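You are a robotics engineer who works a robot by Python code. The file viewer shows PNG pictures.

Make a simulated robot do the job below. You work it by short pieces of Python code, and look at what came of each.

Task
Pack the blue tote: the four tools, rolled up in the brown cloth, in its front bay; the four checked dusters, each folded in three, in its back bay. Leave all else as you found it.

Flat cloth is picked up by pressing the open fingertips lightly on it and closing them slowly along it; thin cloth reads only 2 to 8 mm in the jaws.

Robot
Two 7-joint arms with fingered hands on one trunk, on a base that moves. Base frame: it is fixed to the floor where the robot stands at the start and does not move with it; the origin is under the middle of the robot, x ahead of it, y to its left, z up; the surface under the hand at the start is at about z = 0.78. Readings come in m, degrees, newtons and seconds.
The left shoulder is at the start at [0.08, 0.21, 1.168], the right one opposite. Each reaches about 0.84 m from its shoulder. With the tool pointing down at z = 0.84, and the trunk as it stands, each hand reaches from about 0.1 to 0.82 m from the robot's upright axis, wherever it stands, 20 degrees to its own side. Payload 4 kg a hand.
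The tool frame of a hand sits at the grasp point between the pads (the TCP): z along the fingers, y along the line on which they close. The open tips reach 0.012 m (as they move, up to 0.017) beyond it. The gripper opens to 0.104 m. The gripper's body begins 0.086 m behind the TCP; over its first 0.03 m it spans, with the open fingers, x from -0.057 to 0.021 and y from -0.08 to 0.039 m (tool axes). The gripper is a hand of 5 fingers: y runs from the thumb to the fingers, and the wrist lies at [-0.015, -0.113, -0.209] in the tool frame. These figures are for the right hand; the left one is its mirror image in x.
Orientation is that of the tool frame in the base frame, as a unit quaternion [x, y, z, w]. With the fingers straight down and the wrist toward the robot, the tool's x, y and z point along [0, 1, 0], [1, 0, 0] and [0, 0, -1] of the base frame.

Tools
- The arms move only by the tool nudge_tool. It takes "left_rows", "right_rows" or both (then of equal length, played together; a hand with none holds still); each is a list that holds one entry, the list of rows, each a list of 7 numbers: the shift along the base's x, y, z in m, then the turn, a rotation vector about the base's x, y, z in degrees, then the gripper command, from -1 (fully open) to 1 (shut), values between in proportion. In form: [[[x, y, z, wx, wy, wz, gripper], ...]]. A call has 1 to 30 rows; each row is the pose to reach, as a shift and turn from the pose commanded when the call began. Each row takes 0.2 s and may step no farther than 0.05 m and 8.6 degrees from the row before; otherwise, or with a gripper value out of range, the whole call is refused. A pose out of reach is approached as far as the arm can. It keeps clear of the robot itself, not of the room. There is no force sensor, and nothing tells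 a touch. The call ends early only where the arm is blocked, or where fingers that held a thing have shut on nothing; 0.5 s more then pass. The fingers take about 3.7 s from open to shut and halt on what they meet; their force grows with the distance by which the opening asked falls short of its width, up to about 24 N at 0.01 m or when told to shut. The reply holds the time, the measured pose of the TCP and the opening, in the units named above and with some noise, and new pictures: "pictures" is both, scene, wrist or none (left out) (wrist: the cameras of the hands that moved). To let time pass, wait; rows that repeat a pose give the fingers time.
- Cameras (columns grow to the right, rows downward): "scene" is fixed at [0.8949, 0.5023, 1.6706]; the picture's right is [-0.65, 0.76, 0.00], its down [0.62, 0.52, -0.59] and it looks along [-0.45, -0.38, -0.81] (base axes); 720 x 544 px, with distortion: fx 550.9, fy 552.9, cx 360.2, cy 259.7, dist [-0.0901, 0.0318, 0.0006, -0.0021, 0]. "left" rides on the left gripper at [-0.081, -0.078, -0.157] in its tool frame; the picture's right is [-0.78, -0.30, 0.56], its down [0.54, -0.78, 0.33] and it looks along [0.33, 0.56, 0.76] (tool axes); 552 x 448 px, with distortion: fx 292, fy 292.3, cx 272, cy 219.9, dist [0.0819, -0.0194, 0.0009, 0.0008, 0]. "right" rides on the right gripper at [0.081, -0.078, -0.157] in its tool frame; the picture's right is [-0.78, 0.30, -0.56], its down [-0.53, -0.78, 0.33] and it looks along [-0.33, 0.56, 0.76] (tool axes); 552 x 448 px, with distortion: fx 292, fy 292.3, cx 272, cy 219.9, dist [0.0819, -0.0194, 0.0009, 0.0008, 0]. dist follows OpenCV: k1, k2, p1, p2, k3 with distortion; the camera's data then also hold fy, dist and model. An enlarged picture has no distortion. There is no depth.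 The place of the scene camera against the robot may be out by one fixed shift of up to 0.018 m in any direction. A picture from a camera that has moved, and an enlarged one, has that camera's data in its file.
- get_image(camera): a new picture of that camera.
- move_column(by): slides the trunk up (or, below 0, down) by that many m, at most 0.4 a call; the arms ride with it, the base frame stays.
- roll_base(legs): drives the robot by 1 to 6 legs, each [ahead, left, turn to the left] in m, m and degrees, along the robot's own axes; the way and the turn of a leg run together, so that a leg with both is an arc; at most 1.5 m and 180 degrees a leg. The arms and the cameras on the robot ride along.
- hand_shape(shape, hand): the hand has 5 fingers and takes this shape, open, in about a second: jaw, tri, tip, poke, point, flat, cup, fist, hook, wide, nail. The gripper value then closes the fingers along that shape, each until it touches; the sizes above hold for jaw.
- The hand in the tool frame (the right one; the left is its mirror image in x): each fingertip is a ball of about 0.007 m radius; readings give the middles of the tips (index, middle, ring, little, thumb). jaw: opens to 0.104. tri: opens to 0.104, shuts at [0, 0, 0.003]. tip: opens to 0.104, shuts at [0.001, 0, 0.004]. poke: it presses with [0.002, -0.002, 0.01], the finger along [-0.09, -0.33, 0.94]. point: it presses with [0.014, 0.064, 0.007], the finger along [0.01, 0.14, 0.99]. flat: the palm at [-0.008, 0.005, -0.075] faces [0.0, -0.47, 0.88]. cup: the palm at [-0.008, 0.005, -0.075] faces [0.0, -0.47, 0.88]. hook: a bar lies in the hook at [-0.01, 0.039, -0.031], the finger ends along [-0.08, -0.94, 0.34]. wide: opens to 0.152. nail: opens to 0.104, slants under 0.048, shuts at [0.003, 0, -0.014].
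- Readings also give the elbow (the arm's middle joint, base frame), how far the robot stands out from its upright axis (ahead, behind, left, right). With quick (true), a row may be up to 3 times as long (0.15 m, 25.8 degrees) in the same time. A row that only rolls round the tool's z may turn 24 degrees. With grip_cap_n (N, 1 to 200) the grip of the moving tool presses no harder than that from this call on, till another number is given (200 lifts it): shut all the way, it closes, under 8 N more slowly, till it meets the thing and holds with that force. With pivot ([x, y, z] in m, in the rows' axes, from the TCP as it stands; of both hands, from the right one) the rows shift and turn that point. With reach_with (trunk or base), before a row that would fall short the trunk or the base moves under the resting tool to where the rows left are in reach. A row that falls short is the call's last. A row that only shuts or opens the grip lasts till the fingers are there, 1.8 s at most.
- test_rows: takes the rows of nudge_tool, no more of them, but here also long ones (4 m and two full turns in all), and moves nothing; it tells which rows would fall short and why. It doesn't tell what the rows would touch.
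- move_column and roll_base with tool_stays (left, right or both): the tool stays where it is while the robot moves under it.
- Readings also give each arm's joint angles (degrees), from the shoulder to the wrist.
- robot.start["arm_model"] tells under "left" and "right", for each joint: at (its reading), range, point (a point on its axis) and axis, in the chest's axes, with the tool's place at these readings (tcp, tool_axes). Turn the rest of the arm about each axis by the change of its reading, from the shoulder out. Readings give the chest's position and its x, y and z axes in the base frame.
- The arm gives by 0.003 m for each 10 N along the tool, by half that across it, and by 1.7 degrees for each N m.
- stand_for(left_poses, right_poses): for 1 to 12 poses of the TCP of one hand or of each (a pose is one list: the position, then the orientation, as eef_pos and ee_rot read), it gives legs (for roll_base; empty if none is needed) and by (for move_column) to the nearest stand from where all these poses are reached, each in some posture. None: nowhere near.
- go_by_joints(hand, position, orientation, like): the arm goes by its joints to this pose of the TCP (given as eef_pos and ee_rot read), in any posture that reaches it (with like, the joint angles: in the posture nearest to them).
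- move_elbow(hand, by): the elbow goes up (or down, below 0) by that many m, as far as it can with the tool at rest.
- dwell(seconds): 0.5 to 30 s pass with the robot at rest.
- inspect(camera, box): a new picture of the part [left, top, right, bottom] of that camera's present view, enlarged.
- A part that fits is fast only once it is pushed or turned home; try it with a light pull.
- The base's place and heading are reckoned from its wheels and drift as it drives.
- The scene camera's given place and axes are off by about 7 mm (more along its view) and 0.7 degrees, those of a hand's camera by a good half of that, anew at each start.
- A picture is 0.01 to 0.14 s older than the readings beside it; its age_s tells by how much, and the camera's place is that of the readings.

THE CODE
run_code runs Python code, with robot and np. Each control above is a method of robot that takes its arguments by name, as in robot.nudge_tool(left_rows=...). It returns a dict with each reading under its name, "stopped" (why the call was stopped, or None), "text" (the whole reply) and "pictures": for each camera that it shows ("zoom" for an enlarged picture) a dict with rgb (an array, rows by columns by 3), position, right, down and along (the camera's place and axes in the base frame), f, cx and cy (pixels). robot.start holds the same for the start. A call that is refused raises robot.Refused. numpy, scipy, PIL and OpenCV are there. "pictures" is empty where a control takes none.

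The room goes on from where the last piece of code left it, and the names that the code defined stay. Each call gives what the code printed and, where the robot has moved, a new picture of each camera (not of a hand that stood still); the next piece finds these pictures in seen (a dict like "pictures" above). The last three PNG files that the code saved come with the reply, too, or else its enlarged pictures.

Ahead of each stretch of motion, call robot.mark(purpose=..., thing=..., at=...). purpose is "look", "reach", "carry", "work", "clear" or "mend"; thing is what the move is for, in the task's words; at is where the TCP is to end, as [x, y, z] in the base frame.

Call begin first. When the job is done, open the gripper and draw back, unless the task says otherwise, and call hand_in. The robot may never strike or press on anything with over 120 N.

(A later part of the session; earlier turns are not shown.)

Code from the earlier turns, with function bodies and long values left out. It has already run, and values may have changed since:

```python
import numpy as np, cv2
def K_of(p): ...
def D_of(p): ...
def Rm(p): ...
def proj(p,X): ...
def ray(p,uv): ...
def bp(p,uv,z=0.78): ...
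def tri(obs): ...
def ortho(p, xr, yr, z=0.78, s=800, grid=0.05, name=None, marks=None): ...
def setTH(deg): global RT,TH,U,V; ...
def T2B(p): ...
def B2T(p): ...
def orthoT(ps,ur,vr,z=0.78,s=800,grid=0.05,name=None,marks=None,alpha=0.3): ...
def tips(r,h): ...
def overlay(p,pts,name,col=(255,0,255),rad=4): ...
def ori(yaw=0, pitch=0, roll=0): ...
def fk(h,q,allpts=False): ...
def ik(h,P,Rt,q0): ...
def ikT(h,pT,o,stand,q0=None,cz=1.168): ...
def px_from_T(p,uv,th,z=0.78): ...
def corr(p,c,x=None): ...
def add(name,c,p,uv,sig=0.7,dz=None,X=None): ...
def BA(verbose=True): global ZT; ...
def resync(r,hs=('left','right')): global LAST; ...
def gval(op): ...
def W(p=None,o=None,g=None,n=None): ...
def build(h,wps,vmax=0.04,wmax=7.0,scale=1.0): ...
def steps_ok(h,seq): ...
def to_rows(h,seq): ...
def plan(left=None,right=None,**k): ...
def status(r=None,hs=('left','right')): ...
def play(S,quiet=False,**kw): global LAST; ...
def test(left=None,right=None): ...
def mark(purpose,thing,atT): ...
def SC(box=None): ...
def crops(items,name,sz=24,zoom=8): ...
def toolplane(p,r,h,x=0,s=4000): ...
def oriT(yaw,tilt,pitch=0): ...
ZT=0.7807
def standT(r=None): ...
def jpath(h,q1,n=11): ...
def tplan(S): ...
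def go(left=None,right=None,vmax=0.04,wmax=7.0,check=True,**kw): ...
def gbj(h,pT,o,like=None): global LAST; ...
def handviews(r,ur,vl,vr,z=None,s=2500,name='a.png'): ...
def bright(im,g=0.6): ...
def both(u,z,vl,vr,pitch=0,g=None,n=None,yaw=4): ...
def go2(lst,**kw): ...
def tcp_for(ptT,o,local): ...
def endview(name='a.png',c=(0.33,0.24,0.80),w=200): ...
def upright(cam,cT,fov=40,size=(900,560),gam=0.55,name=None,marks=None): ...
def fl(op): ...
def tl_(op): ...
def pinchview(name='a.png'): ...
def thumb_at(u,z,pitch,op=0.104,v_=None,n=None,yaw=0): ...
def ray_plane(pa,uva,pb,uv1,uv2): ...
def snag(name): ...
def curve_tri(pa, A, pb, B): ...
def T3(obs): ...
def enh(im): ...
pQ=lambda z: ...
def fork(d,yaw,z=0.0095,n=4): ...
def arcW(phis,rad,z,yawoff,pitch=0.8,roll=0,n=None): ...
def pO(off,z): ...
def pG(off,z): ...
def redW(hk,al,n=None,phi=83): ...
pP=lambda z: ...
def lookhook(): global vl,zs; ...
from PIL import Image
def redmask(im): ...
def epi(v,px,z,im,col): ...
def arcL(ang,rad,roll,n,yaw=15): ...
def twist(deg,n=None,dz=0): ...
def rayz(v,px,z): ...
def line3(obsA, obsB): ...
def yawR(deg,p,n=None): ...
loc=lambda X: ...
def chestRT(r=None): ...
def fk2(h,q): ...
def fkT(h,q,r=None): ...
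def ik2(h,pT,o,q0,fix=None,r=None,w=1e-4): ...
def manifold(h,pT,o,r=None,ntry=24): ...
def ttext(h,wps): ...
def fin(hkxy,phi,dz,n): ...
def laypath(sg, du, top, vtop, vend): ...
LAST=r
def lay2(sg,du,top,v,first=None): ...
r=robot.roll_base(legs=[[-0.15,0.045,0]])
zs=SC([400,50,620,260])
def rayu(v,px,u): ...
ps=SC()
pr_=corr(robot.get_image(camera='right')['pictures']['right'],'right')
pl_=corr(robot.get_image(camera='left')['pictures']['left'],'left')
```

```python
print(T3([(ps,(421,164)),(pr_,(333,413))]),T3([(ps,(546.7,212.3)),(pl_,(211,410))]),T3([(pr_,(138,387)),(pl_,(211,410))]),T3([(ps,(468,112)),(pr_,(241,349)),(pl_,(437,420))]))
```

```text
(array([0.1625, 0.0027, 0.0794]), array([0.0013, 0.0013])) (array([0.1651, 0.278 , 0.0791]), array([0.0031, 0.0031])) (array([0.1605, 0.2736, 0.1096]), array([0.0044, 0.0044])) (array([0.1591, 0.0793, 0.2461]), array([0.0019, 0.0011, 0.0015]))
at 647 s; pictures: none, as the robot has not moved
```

```python
def lay3(sg,y0,v):
    return [W((0.15,v,ZT+0.31),ori(y0*0.9,16,sg*48),0.0,4),
            W((0.315,v,ZT+0.175),ori((y0+sg*4)/2,24,sg*30),0.0,9),
            W((0.485,v,ZT+0.05),ori(sg*4,33,sg*12),0.0,9),
            W((0.47,v,ZT+0.024),ori(sg*4,33,sg*10),0.0,3)]
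L=lay3(-1,20,0.254); R=lay3(1,0,0.017)
print(ttext('left',L),ttext('right',R))
mark('work','brown cloth',L[-1]['p'])
r=go(left=L,right=R); status(r)
zs=SC([330,170,580,360]); Image.fromarray(bright(zs['rgb'],0.7)).save('a.png')
```

```text
(25, 'every row is in reach') (25, 'every row is in reach')
left T [0.4697 0.2548 0.8055] err mm [-0.3  0.8  0.8] deg 0.4 op 0.0041 q [-15.  40.  14.  31.  26.  -0. -24.] elb [-0.03  0.34  1.  ] tipz [0.0283 0.024  0.0205 0.0307 0.0262]
right T [0.4697 0.0169 0.8045] err mm [-0.3 -0.1 -0.2] deg 0.1 op 0.0037 q [ 12.  40. -34.  34. -23.   0.  56.] elb [-0.02 -0.08  1.  ] tipz [0.0268 0.0228 0.0213 0.0295 0.0248]
left T [0.4697 0.2548 0.8055] err mm [-0.3  0.8  0.8] deg 0.4 op 0.0041 q [-15.  40.  14.  31.  26.  -0. -24.] elb [-0.03  0.34  1.  ] tipz [0.0283 0.024  0.0205 0.0307 0.0262]
right T [0.4697 0.0169 0.8045] err mm [-0.3 -0.1 -0.2] deg 0.1 op 0.0037 q [ 12.  40. -34.  34. -23.   0.  56.] elb [-0.02 -0.08  1.  ] tipz [0.0268 0.0228 0.0213 0.0295 0.0248]
at 657 s; pictures: scene, right, left, a.png
```

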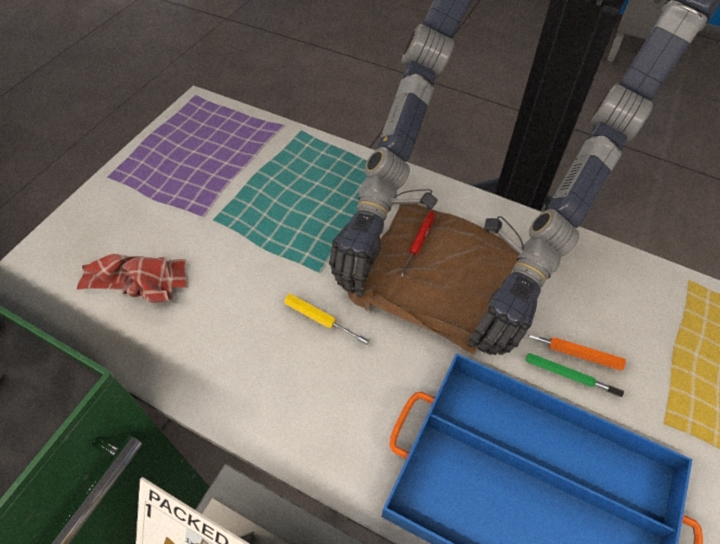

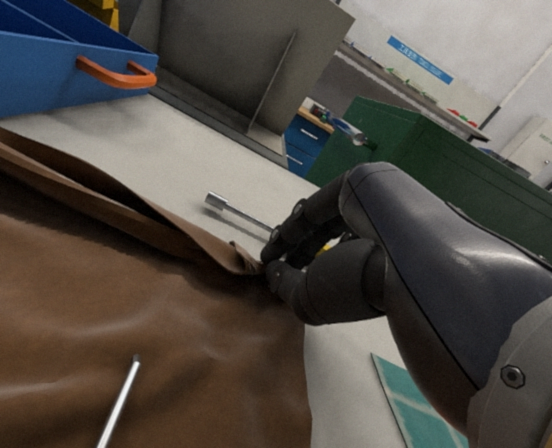

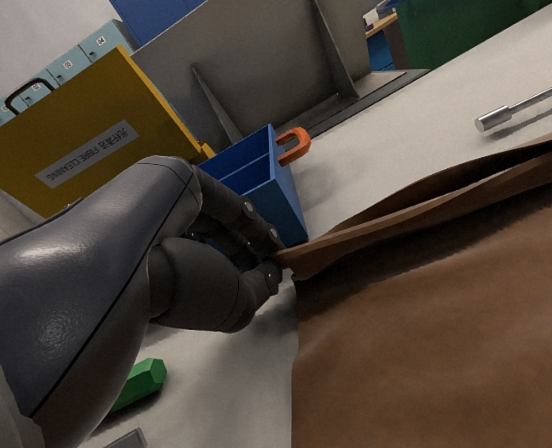

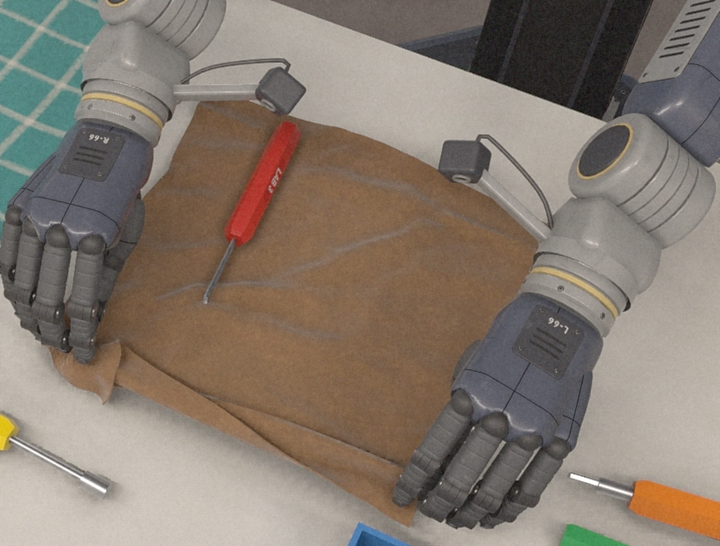

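```python
def rel(sg,v):
    return [W((0.482,v,ZT+0.0175),ori(sg*4,30,sg*6),0.0,3),W((0.483,v,ZT+0.0185),ori(sg*4,20,sg*4),0.03,4),W((0.478,v-sg*0.008,ZT+0.06),ori(sg*4,18,0),0.04,2)]
L=rel(-1,0.256)+[W((0.30,0.36,ZT+0.16),ori(-10,0,0),0.045,7)]; R=rel(1,0.015)+[W((0.25,-0.02,ZT+0.16),ori(10,0,0),0.045,7)]
print(ttext('left',L),ttext('right',R))
mark('clear','brown cloth',L[-1]['p'])
r=go(left=L,right=R); status(r)
zs=SC([330,170,580,360]); Image.fromarray(bright(zs['rgb'],0.7)).save('a.png')
im=orthoT([zs],(0.1,0.56),(-0.06,0.34),z=ZT+0.003,s=1800,grid=0.05,name='b.png')
```

```text
(16, 'every row is in reach') (16, 'every row is in reach')
left T [0.3003 0.3608 0.9408] err mm [0.3 0.8 0.1] deg 0.3 op 0.044 q [-46.  69.  86.  90. -38. -72. -57.] elb [-0.02  0.18  1.13] tipz [0.1556 0.1557 0.1579 0.1721 0.157 ]
right T [ 0.2506 -0.0187  0.9408] err mm [0.6 1.3 0.1] deg 0.4 op 0.044 q [  54.   90. -108.  102.   54.  -46.   56.] elb [-0.04 -0.28  1.24] tipz [0.1571 0.1558 0.1596 0.1725 0.1567]
left T [0.3003 0.3608 0.9408] err mm [0.3 0.8 0.1] deg 0.3 op 0.044 q [-46.  69.  86.  90. -38. -72. -57.] elb [-0.02  0.18  1.13] tipz [0.1556 0.1557 0.1579 0.1721 0.157 ]
right T [ 0.2506 -0.0187  0.9408] err mm [0.6 1.3 0.1] deg 0.4 op 0.044 q [  54.   90. -108.  102.   54.  -46.   56.] elb [-0.04 -0.28  1.24] tipz [0.1571 0.1558 0.1596 0.1725 0.1567]
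at 662 s; pictures: scene, right, left, a.png, b.png
```

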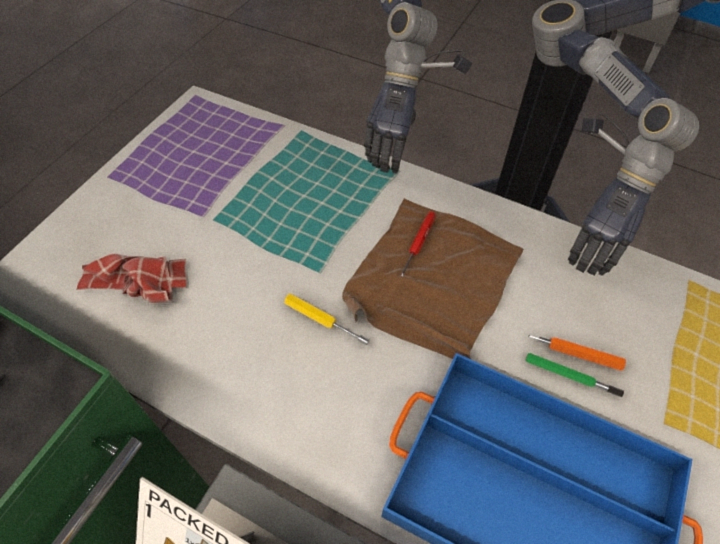

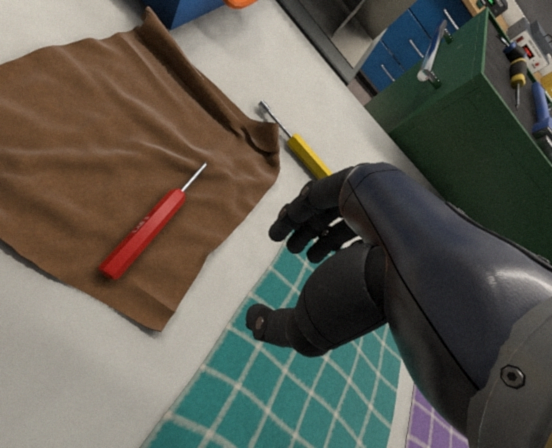

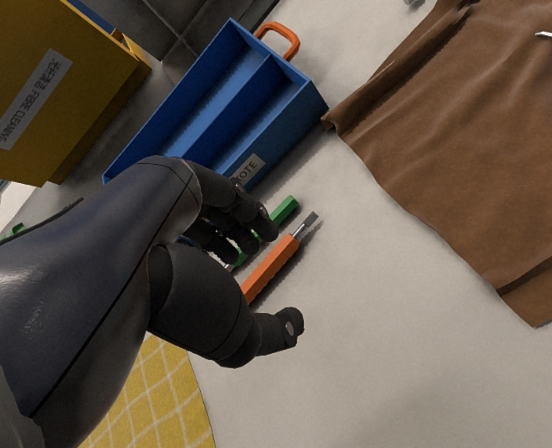

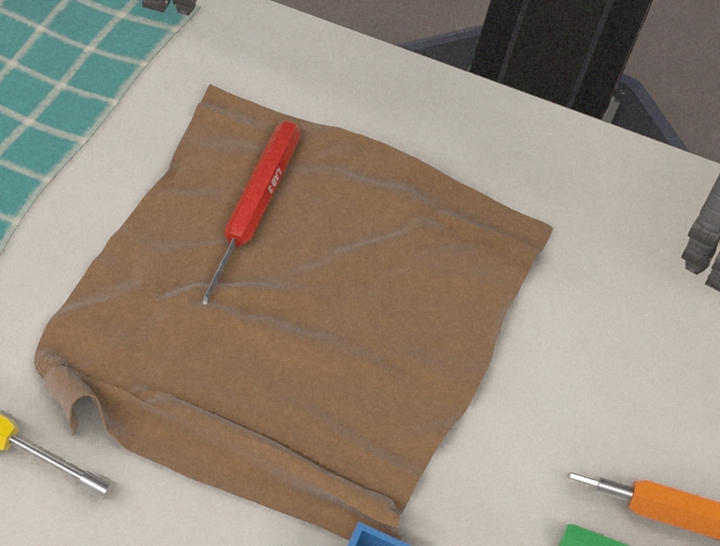

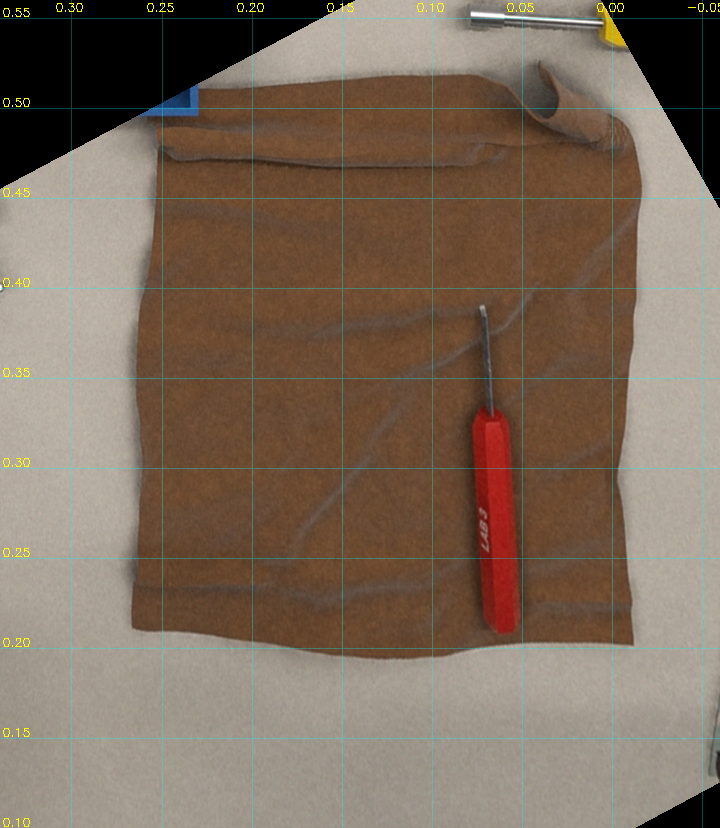

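```python
mark('reach','red tool',(0.265,0.066,0.794))
r=robot.roll_base(legs=[[0.14,-0.03,0]]); resync(r); print(r['stopped'],r['robot x, y, heading'],standT(r))
pO=np.array((0.385,0.455,0.875))
q,e=ik2('left',pO,ori(0,0,0),np.array([30,30,-20,90,10,-80,20.])); print(q.round(),e)
for s in np.linspace(0,1,6): print(fkT('left',np.array(LAST['left_joint angles'])*(1-s)+q*s)[0].round(2),end=' ')
mark('reach','orange tool',pO)
r=gbj('left',pO,ori(0,0,0),like=q)
R=[W((0.30,0.03,0.90),ori(55,0,0),0.04,7),W((0.268,0.066,0.835),ori(92,0.8,0),0.038,6)]
print(ttext('right',R))
mark('reach','red tool',(0.268,0.066,0.794))
r=go(right=R); status(r)
pr_=corr(robot.get_image(camera='right')['pictures']['right'],'right'); pl_=corr(robot.get_image(camera='left')['pictures']['left'],'left')
a=orthoT([pr_],(0.19,0.41),(0.01,0.13),z=ZT+0.012,s=3000,grid=0.02,marks=B2T(tips(r,'right')))
b=orthoT([pl_],(0.30,0.52),(0.32,0.56),z=ZT+0.012,s=3000,grid=0.02,marks=B2T(tips(r,'left')))
Image.fromarray(bright(np.hstack([b,a]),0.7)).save('a.png')
ps=SC([400,190,640,420]); im=orthoT([ps],(0.18,0.52),(-0.04,0.56),z=ZT+0.012,s=1800,grid=0.02,name='b.png',alpha=0.2)
```

```text
None [-0.1716, 0.1178, 12.9] ((np.float64(-0.13468394426799354), np.float64(0.1532244274142214)), np.float64(1.2362))
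[ 37.  20. -23.  94.  16. -77. -10.] 3.0437982248062157e-05
[0.44 0.33 0.94] [0.48 0.46 1.02] [0.48 0.52 1.05] [0.47 0.54 1.03] [0.44 0.51 0.96] [0.39 0.46 0.88] None
left T [0.385  0.4555 0.8753] err mm [0.  0.5 0.3] deg 0.1 op 0.044 q [ 36.  20. -23.  95.  15. -77. -10.] elb [0.   0.42 0.95] tipz [0.0902 0.0903 0.0926 0.1068 0.0913]
(13, 'every row is in reach')
right T [0.269  0.0645 0.8347] err mm [ 1.  -1.5 -0.3] deg 0.4 op 0.0385 q [  47.   74. -116.   91.  109.  -41.  -64.] elb [ 0.13 -0.28  1.16] tipz [0.0507 0.0508 0.055  0.0668 0.0505]
left T [0.3851 0.4555 0.8753] err mm [0.1 0.5 0.3] deg 0.1 op 0.044 q [ 36.  20. -23.  95.  15. -77. -10.] elb [0.   0.42 0.95] tipz [0.0902 0.0903 0.0926 0.1068 0.0913]
right T [0.269  0.0645 0.8347] err mm [ 1.  -1.5 -0.3] deg 0.4 op 0.0385 q [  47.   74. -116.   91.  109.  -41.  -64.] elb [ 0.13 -0.28  1.16] tipz [0.0507 0.0508 0.055  0.0668 0.0505]
Traceback (most recent call last):
  File "code252", line 15, in <module>
    Image.fromarray(bright(np.hstack([b,a]),0.7)).save('a.png')
                           ~~~~~~~~~^^^^^^^
ValueError: all the input array dimensions except for the concatenation axis must match exactly, but along dimension 0, the array at index 0 has size 660 and the array at index 1 has size 659
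at 672 s; pictures: scene, right, left
```

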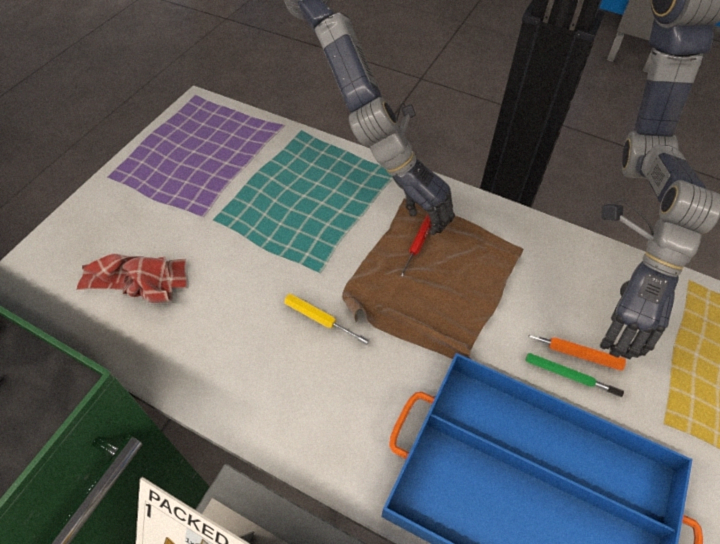

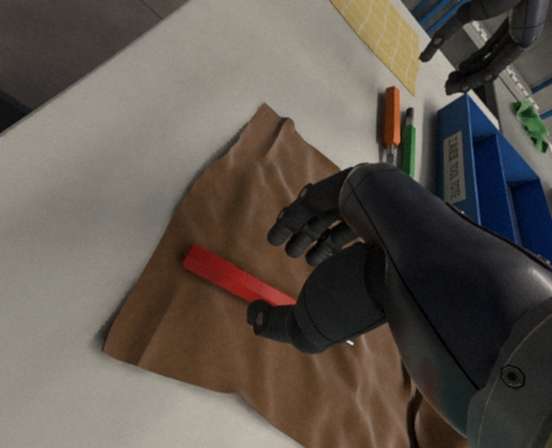

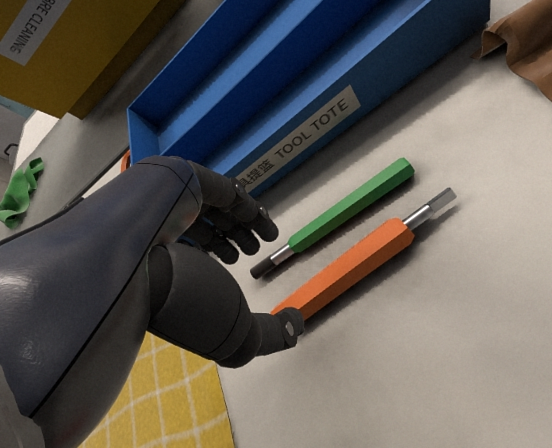

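```python
def hcat(ims):
    H=max(i.shape[0] for i in ims); return np.hstack([np.pad(i,((0,H-i.shape[0]),(0,4),(0,0))) for i in ims])
Image.fromarray(bright(hcat([b,a]),0.7)).save('a.png')
ps=SC([400,190,640,420]); im=orthoT([ps],(0.18,0.52),(-0.04,0.56),z=ZT+0.012,s=1800,grid=0.02,name='b.png',alpha=0.2)
```

```text
at 672 s; pictures: a.png, b.png
```

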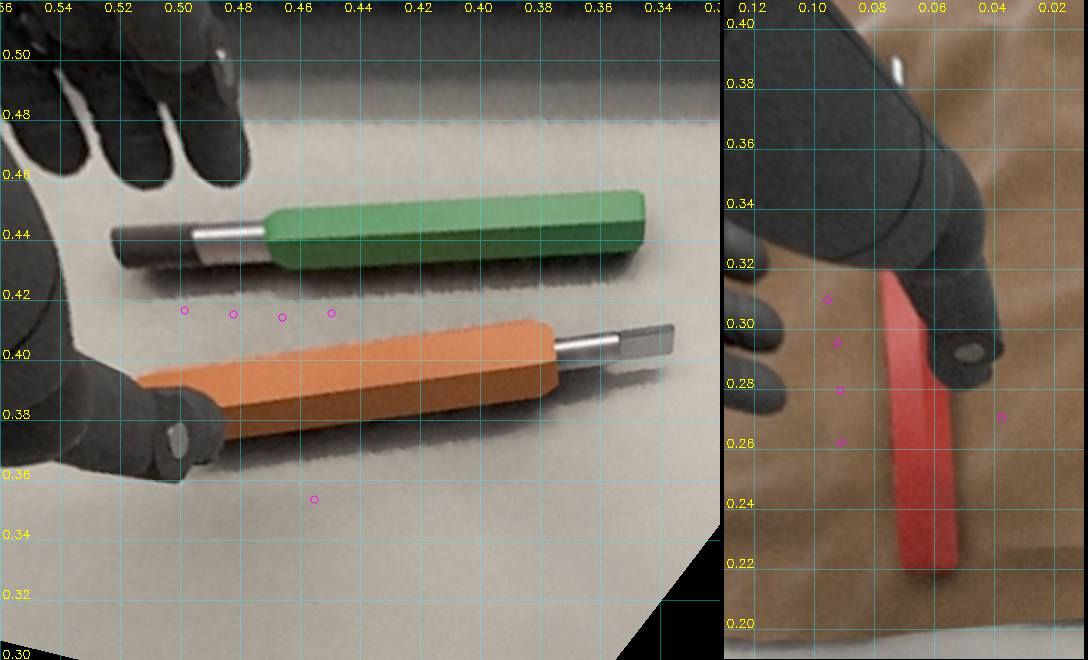

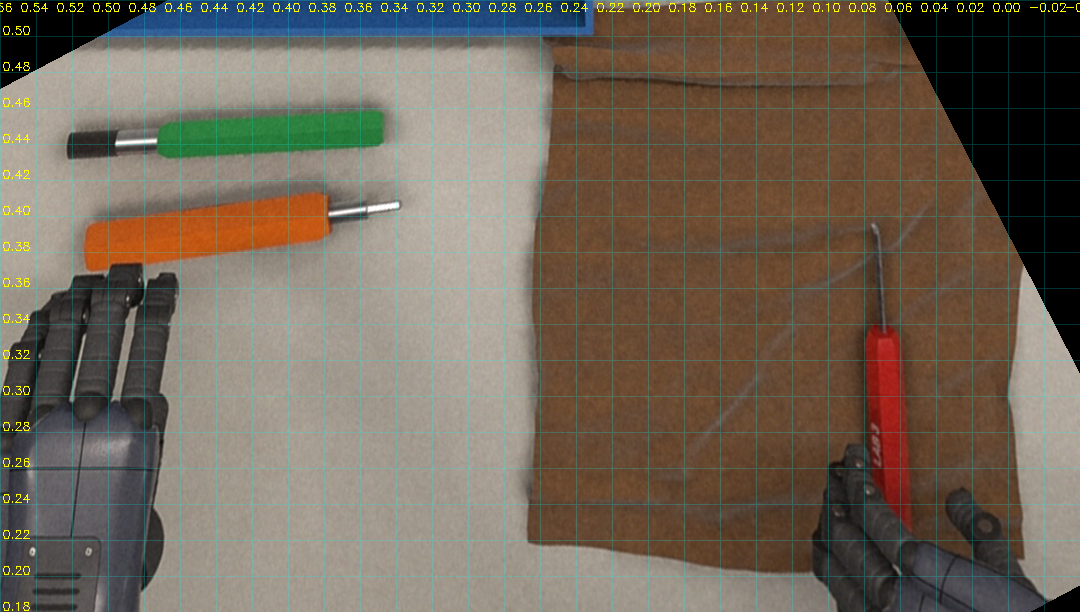

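```python
HK0=np.array([0.390,0.0725]); rad=0.1225
def swing(ang,z,g,n):
    a=np.radians(ang); return W((HK0[0]+rad*np.cos(a),HK0[1]+rad*np.sin(a),z),ori(ang-90,0.8,0),g,n)
R=[swing(183.6,0.80,0.034,3),swing(183.6,0.7945,0.032,2),swing(183.6,0.7945,0.0,5)]
r=go(right=R,grip_cap_n=9); status(r,['right'])
mark('carry','red tool',swing(90,0.7945,0,1)['p'])
R=[swing(178,0.802,0.0,2),swing(155,0.804,0.0,4),swing(130,0.804,0.0,4),swing(107,0.804,0.0,4),swing(88,0.80,0.0,4)]
r=go(right=R); status(r,['right'])
zs=SC([330,170,580,360]); Image.fromarray(bright(zs['rgb'],0.7)).save('a.png')
im=orthoT([zs],(0.18,0.54),(-0.06,0.30),z=ZT+0.006,s=2000,grid=0.02,name='b.png',alpha=0.15)
```

```text
right T [0.2678 0.0635 0.7948] err mm [ 0.1 -1.3  0.3] deg 0.3 op 0.0215 q [  46.   69. -118.   85.  109.  -40.  -70.] elb [ 0.13 -0.27  1.14] tipz [0.0106 0.0115 0.0145 0.0259 0.0127]
right T [0.2678 0.0635 0.7948] err mm [ 0.1 -1.3  0.3] deg 0.3 op 0.0215 q [  46.   69. -118.   85.  109.  -40.  -70.] elb [ 0.13 -0.27  1.14] tipz [0.0106 0.0115 0.0145 0.0259 0.0127]
right T [0.3954 0.1944 0.8038] err mm [ 1.1 -0.5  3.8] deg 0.1 op 0.0115 q [  5.  48. -81.  70.  11. -70.  75.] elb [ 0.16 -0.09  1.03] tipz [0.0204 0.0191 0.0234 0.0353 0.0215]
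right T [0.3954 0.1944 0.8038] err mm [ 1.1 -0.5  3.8] deg 0.1 op 0.0115 q [  5.  48. -81.  70.  11. -70.  75.] elb [ 0.16 -0.09  1.03] tipz [0.0204 0.0191 0.0234 0.0353 0.0215]
at 679 s; pictures: scene, right, a.png, b.png
```

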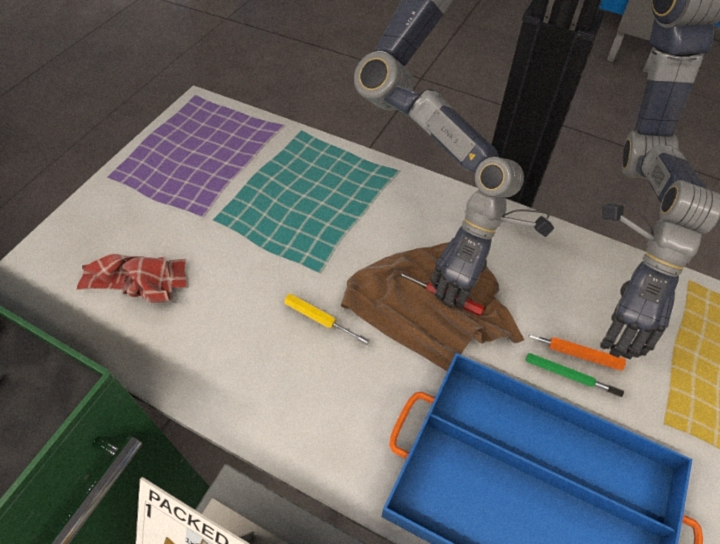

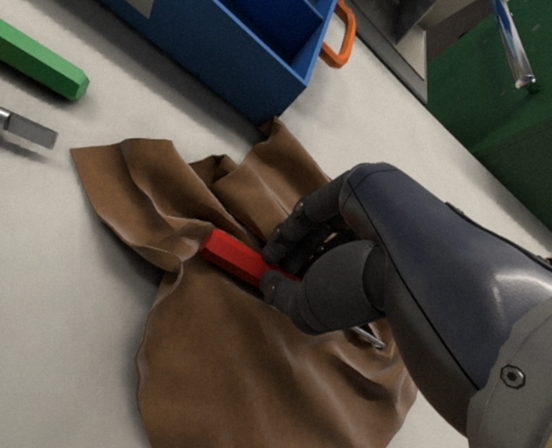

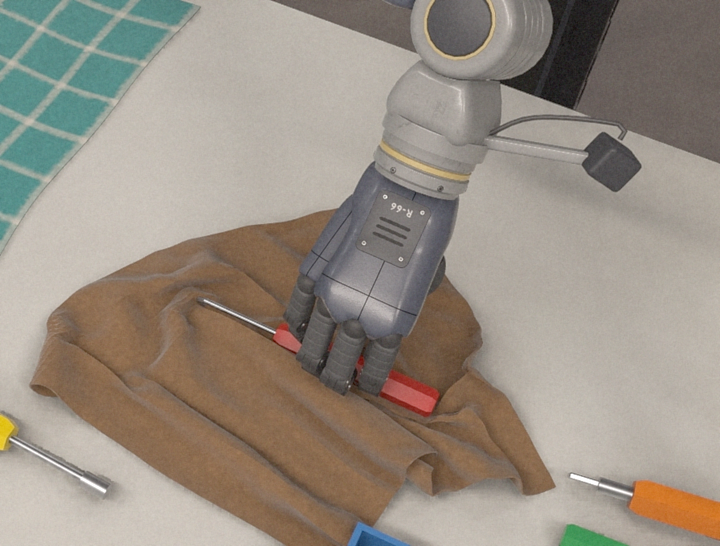

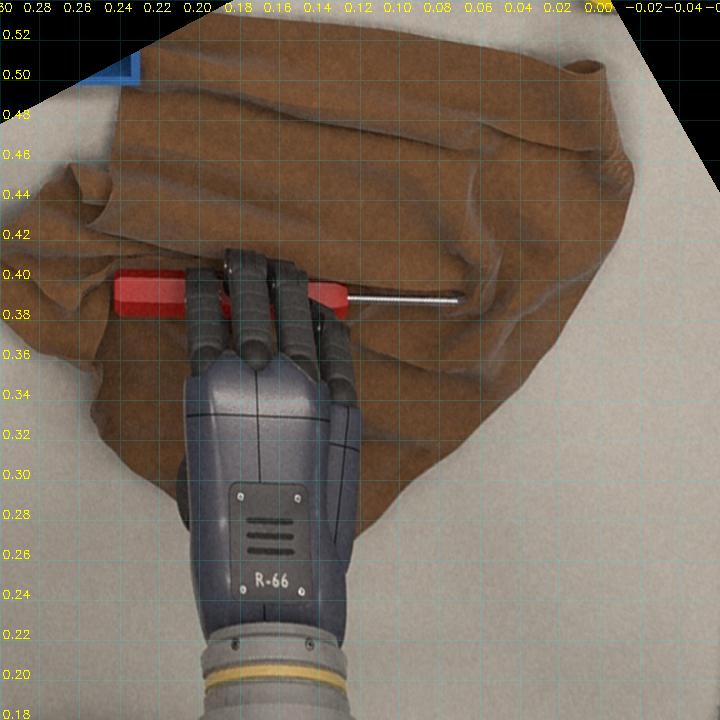

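```python
mark('mend','brown cloth',swing(184,0.7945,0,1)['p'])
R=[swing(107,0.801,0.0,4),swing(130,0.80,0.0,4),swing(155,0.799,0.0,4),swing(184,0.798,0.0,5)]
r=go(right=R); status(r,['right'])
zs=SC([330,170,580,360]); Image.fromarray(bright(zs['rgb'],0.7)).save('a.png')
vr=upright('right',np.array([0.27,0.065,ZT+0.01]),fov=30,name='b.png',size=(800,600),gam=0.5)
```

```text
right T [0.2694 0.0658 0.8035] err mm [1.6 1.8 5.5] deg 0.8 op 0.0122 q [  46.   70. -117.   86.  110.  -41.  -70.] elb [ 0.13 -0.27  1.14] tipz [0.019  0.0195 0.0234 0.0352 0.0229]
right T [0.2694 0.0658 0.8035] err mm [1.6 1.8 5.5] deg 0.8 op 0.0122 q [  46.   70. -117.   86.  110.  -41.  -70.] elb [ 0.13 -0.27  1.14] tipz [0.019  0.0195 0.0234 0.0352 0.0229]
at 685 s; pictures: scene, right, a.png, b.png
```

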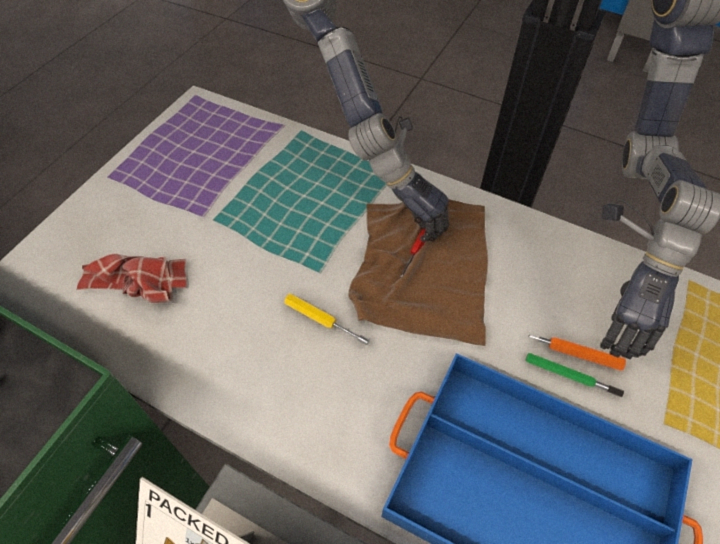

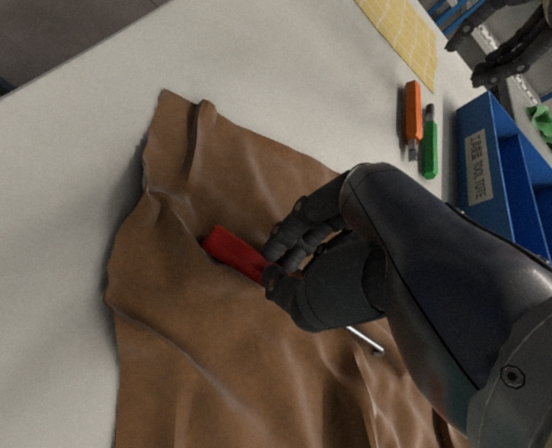

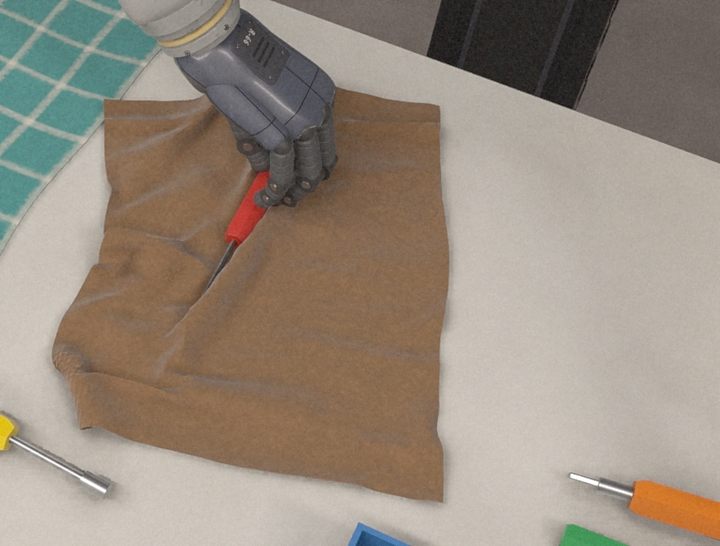

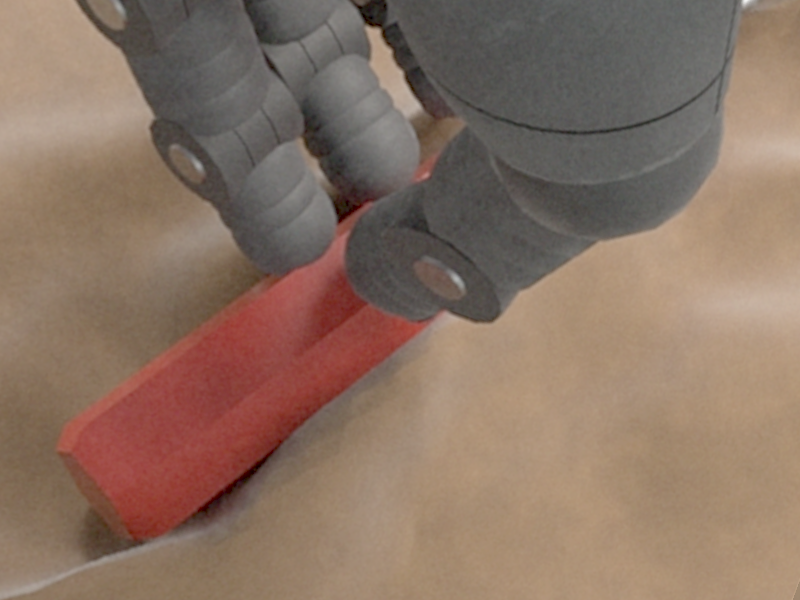

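```python
im=orthoT([zs],(0.12,0.56),(-0.12,0.30),z=ZT+0.004,s=1900,grid=0.02,name='b.png',alpha=0.15)
```

```text
at 685 s; pictures: b.png
```

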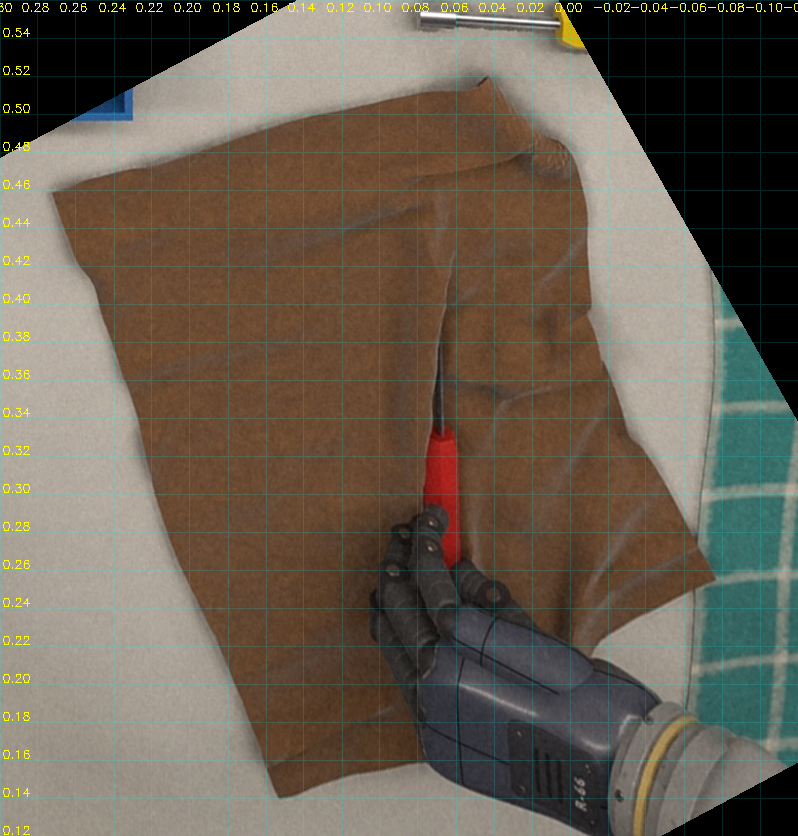

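```python
mark('reach','red tool',(0.268,0.066,0.7935))
oG=ori(92.5,2.5,2)
R=[W((0.268,0.0655,0.8065),oG,0.012,2),W((0.268,0.0665,0.808),oG,0.034,4)]
r=go(right=R); status(r,['right'])
pr_=corr(robot.get_image(camera='right')['pictures']['right'],'right')
a=orthoT([pr_],(0.19,0.41),(0.01,0.13),z=ZT+0.012,s=3500,grid=0.01,marks=B2T(tips(r,'right')),alpha=0.15); Image.fromarray(bright(a,0.7)).save('a.png')
vr=upright('right',np.array([0.26,0.065,ZT+0.01]),fov=30,name='b.png',size=(800,600),gam=0.5)
```

```text
right T [0.268  0.0655 0.8078] err mm [ 0.  -1.  -0.2] deg 0.2 op 0.034 q [  46.   70. -117.   85.  113.  -42.  -71.] elb [ 0.13 -0.27  1.14] tipz [0.0243 0.0235 0.0276 0.0393 0.0232]
right T [0.268  0.0655 0.8078] err mm [ 0.  -1.  -0.2] deg 0.2 op 0.034 q [  46.   70. -117.   85.  113.  -42.  -71.] elb [ 0.13 -0.27  1.14] tipz [0.0243 0.0235 0.0276 0.0393 0.0232]
at 687 s; pictures: scene, right, a.png, b.png
```

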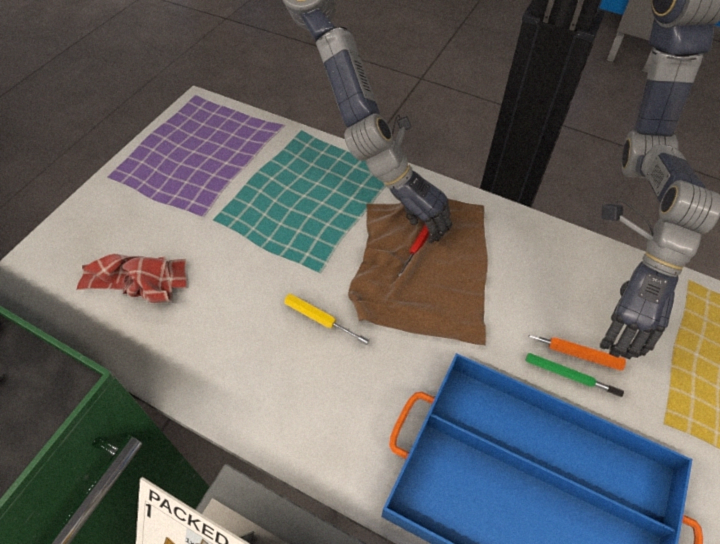

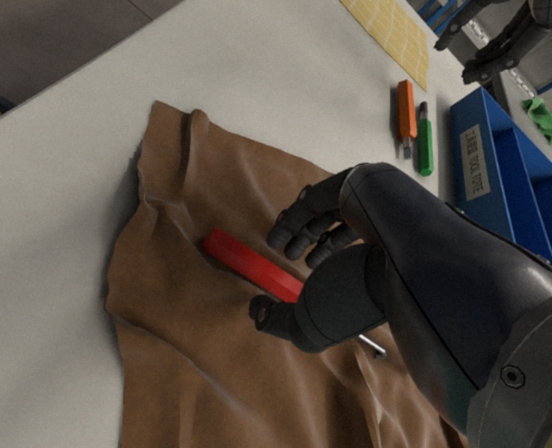

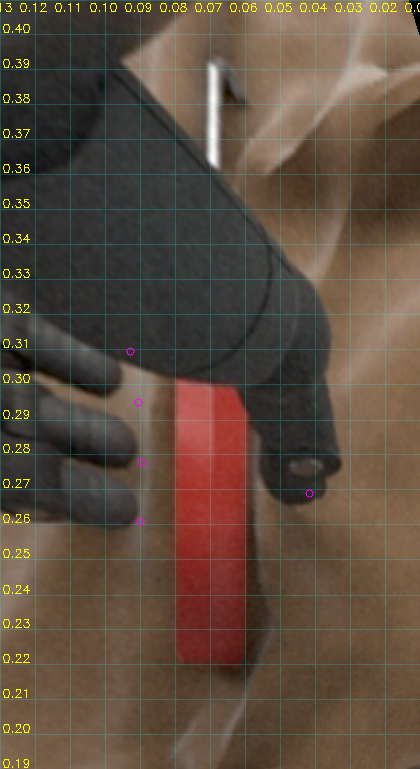

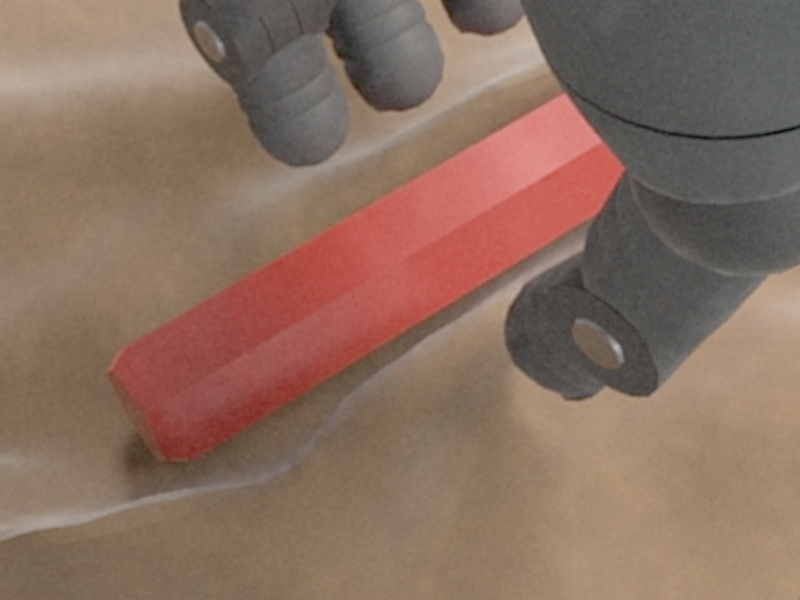

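```python
v3=upright('right',np.array([0.386,0.066,ZT+0.01]),fov=10,name='c.png',gam=0.5)
ps=SC(); c=proj(ps,T2B(np.array([[0.386,0.066,ZT+0.01]])))[0]
z_=SC([int(c[0]-20),int(c[1]-15),int(c[0]+20),int(c[1]+15)]); Image.fromarray(bright(z_['rgb'],0.7)).save('a.png')
```

```text
at 687 s; pictures: c.png, a.png
```

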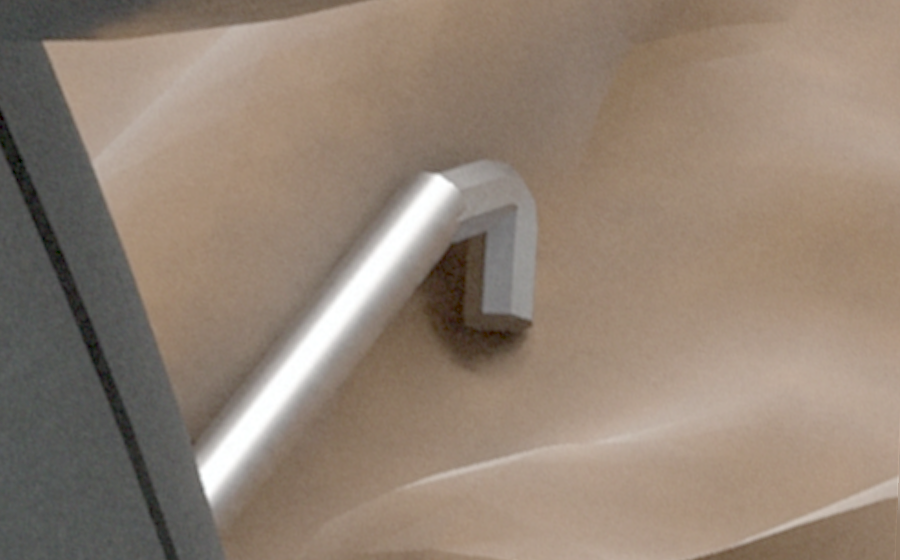

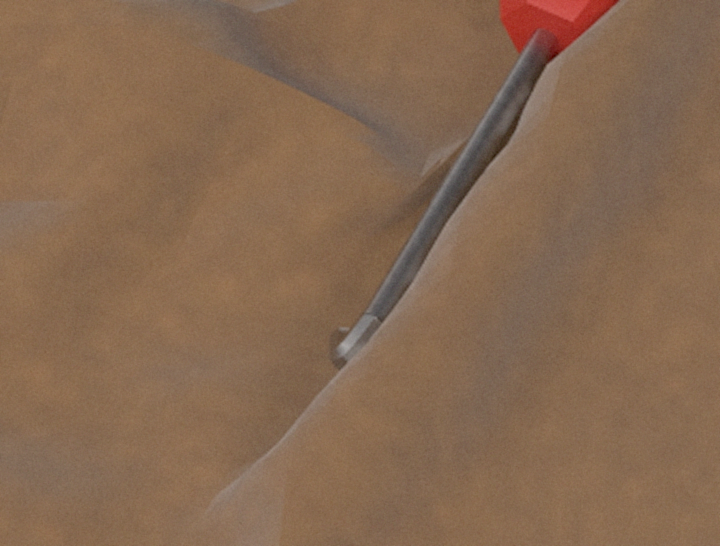

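```python
oG=ori(90,2.5,2); pG=np.array([0.270,0.0703,0.7936])
r=go(right=[W(pG+[0,0,0.015],oG,0.027,2),W(pG,oG,0.027,3),W(pG,oG,0.0,4)],grip_cap_n=9); status(r,['right'])
mark('carry','red tool',pG+[0,0,0.03])
r=go(right=[W(pG+[0,0,0.012],oG,0.0,2),W(pG+[0,0.002,0.03],oG,0.0,2)]); status(r,['right'])
zs=SC([330,170,580,360]); Image.fromarray(bright(zs['rgb'],0.7)).save('a.png')
vr=upright('right',np.array([0.30,0.068,ZT+0.03]),fov=50,name='b.png',size=(800,600),gam=0.5)
vl=upright('left',np.array([0.32,0.07,ZT+0.03]),fov=30,name='c.png',size=(900,500),gam=0.5)
```

```text
right T [0.2697 0.0695 0.7933] err mm [-0.3 -0.8 -0.3] deg 0.2 op 0.02 q [  46.   68. -117.   83.  112.  -40.  -70.] elb [ 0.13 -0.27  1.13] tipz [0.0097 0.0101 0.0114 0.0238 0.01  ]
right T [0.2697 0.0695 0.7933] err mm [-0.3 -0.8 -0.3] deg 0.2 op 0.02 q [  46.   68. -117.   83.  112.  -40.  -70.] elb [ 0.13 -0.27  1.13] tipz [0.0097 0.0101 0.0114 0.0238 0.01  ]
right T [0.2703 0.0712 0.8233] err mm [ 0.3 -1.1 -0.3] deg 0.2 op 0.0174 q [  46.   72. -116.   87.  113.  -40.  -66.] elb [ 0.13 -0.27  1.15] tipz [0.0398 0.0395 0.0421 0.0535 0.0403]
right T [0.2703 0.0712 0.8233] err mm [ 0.3 -1.1 -0.3] deg 0.2 op 0.0174 q [  46.   72. -116.   87.  113.  -40.  -66.] elb [ 0.13 -0.27  1.15] tipz [0.0398 0.0395 0.0421 0.0535 0.0403]
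Traceback (most recent call last):
  File "code259", line 7, in <module>
    vl=upright('left',np.array([0.32,0.07,ZT+0.03]),fov=30,name='c.png',size=(900,500),gam=0.5)
  File "code48", line 8, in upright
    lo=uv[ok].min(0); hi=uv[ok].max(0)
ValueError: zero-size array to reduction operation minimum which has no identity
at 691 s; pictures: scene, right, a.png, b.png
```

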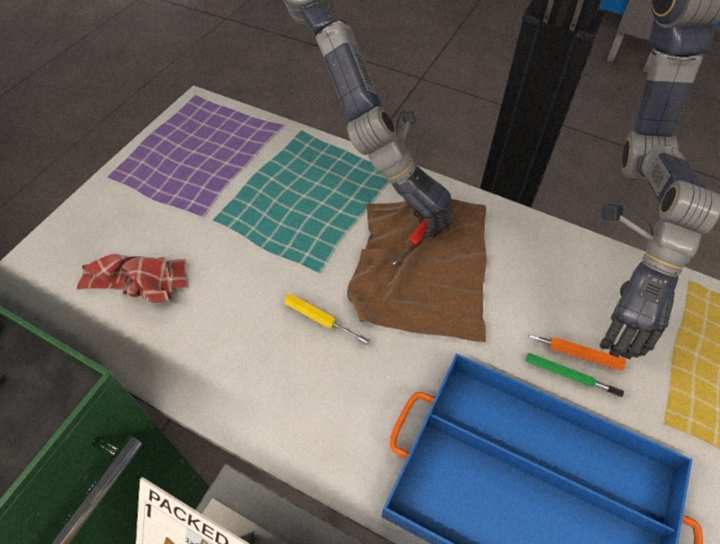

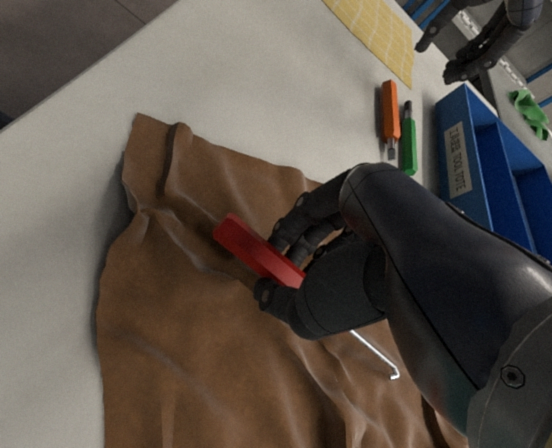

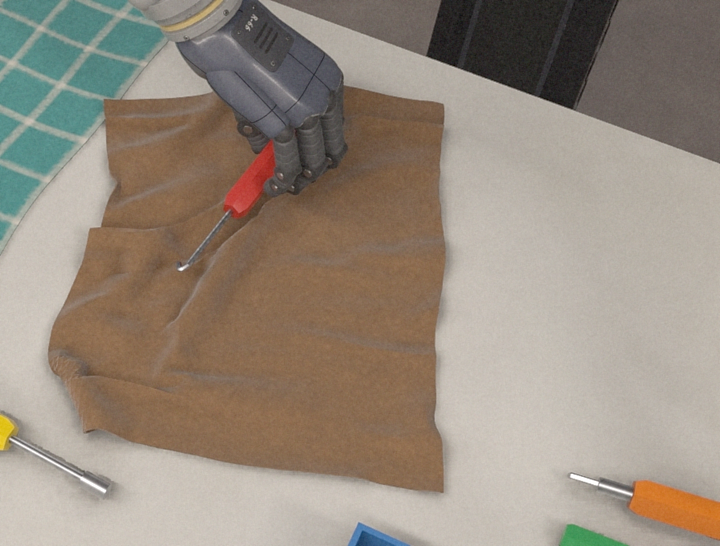

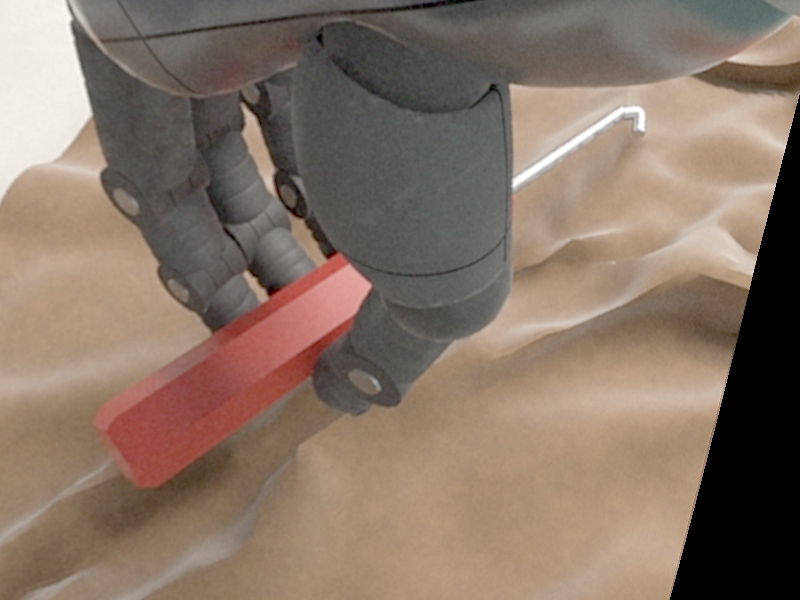

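```python
r=go(right=[W((0.262,0.085,0.865),ori(65,1,0),0.0,4)]); status(r,['right'])
zs=SC([330,170,580,360]); Image.fromarray(bright(zs['rgb'],0.7)).save('a.png')
pr_=corr(robot.get_image(camera='right')['pictures']['right'],'right')
im=orthoT([zs],(0.12,0.56),(-0.12,0.30),z=ZT+0.004,s=1900,grid=0.02,name='b.png',alpha=0.15)
zr=corr(robot.inspect(camera='right',box=[190,190,430,400])['pictures']['zoom'],'right'); Image.fromarray(bright(zr['rgb'],0.6)).save('c.png')
```

```text
right T [0.2622 0.0838 0.8645] err mm [ 0.2 -1.2 -0.5] deg 0.1 op 0.017 q [  43.   87. -126.  106.   68.  -19.   10.] elb [ 0.15 -0.27  1.23] tipz [0.0812 0.0807 0.084  0.096  0.0818]
right T [0.2622 0.0838 0.8645] err mm [ 0.2 -1.2 -0.5] deg 0.1 op 0.017 q [  43.   87. -126.  106.   68.  -19.   10.] elb [ 0.15 -0.27  1.23] tipz [0.0812 0.0807 0.084  0.096  0.0818]
at 693 s; pictures: scene, right, a.png, b.png, c.png
```

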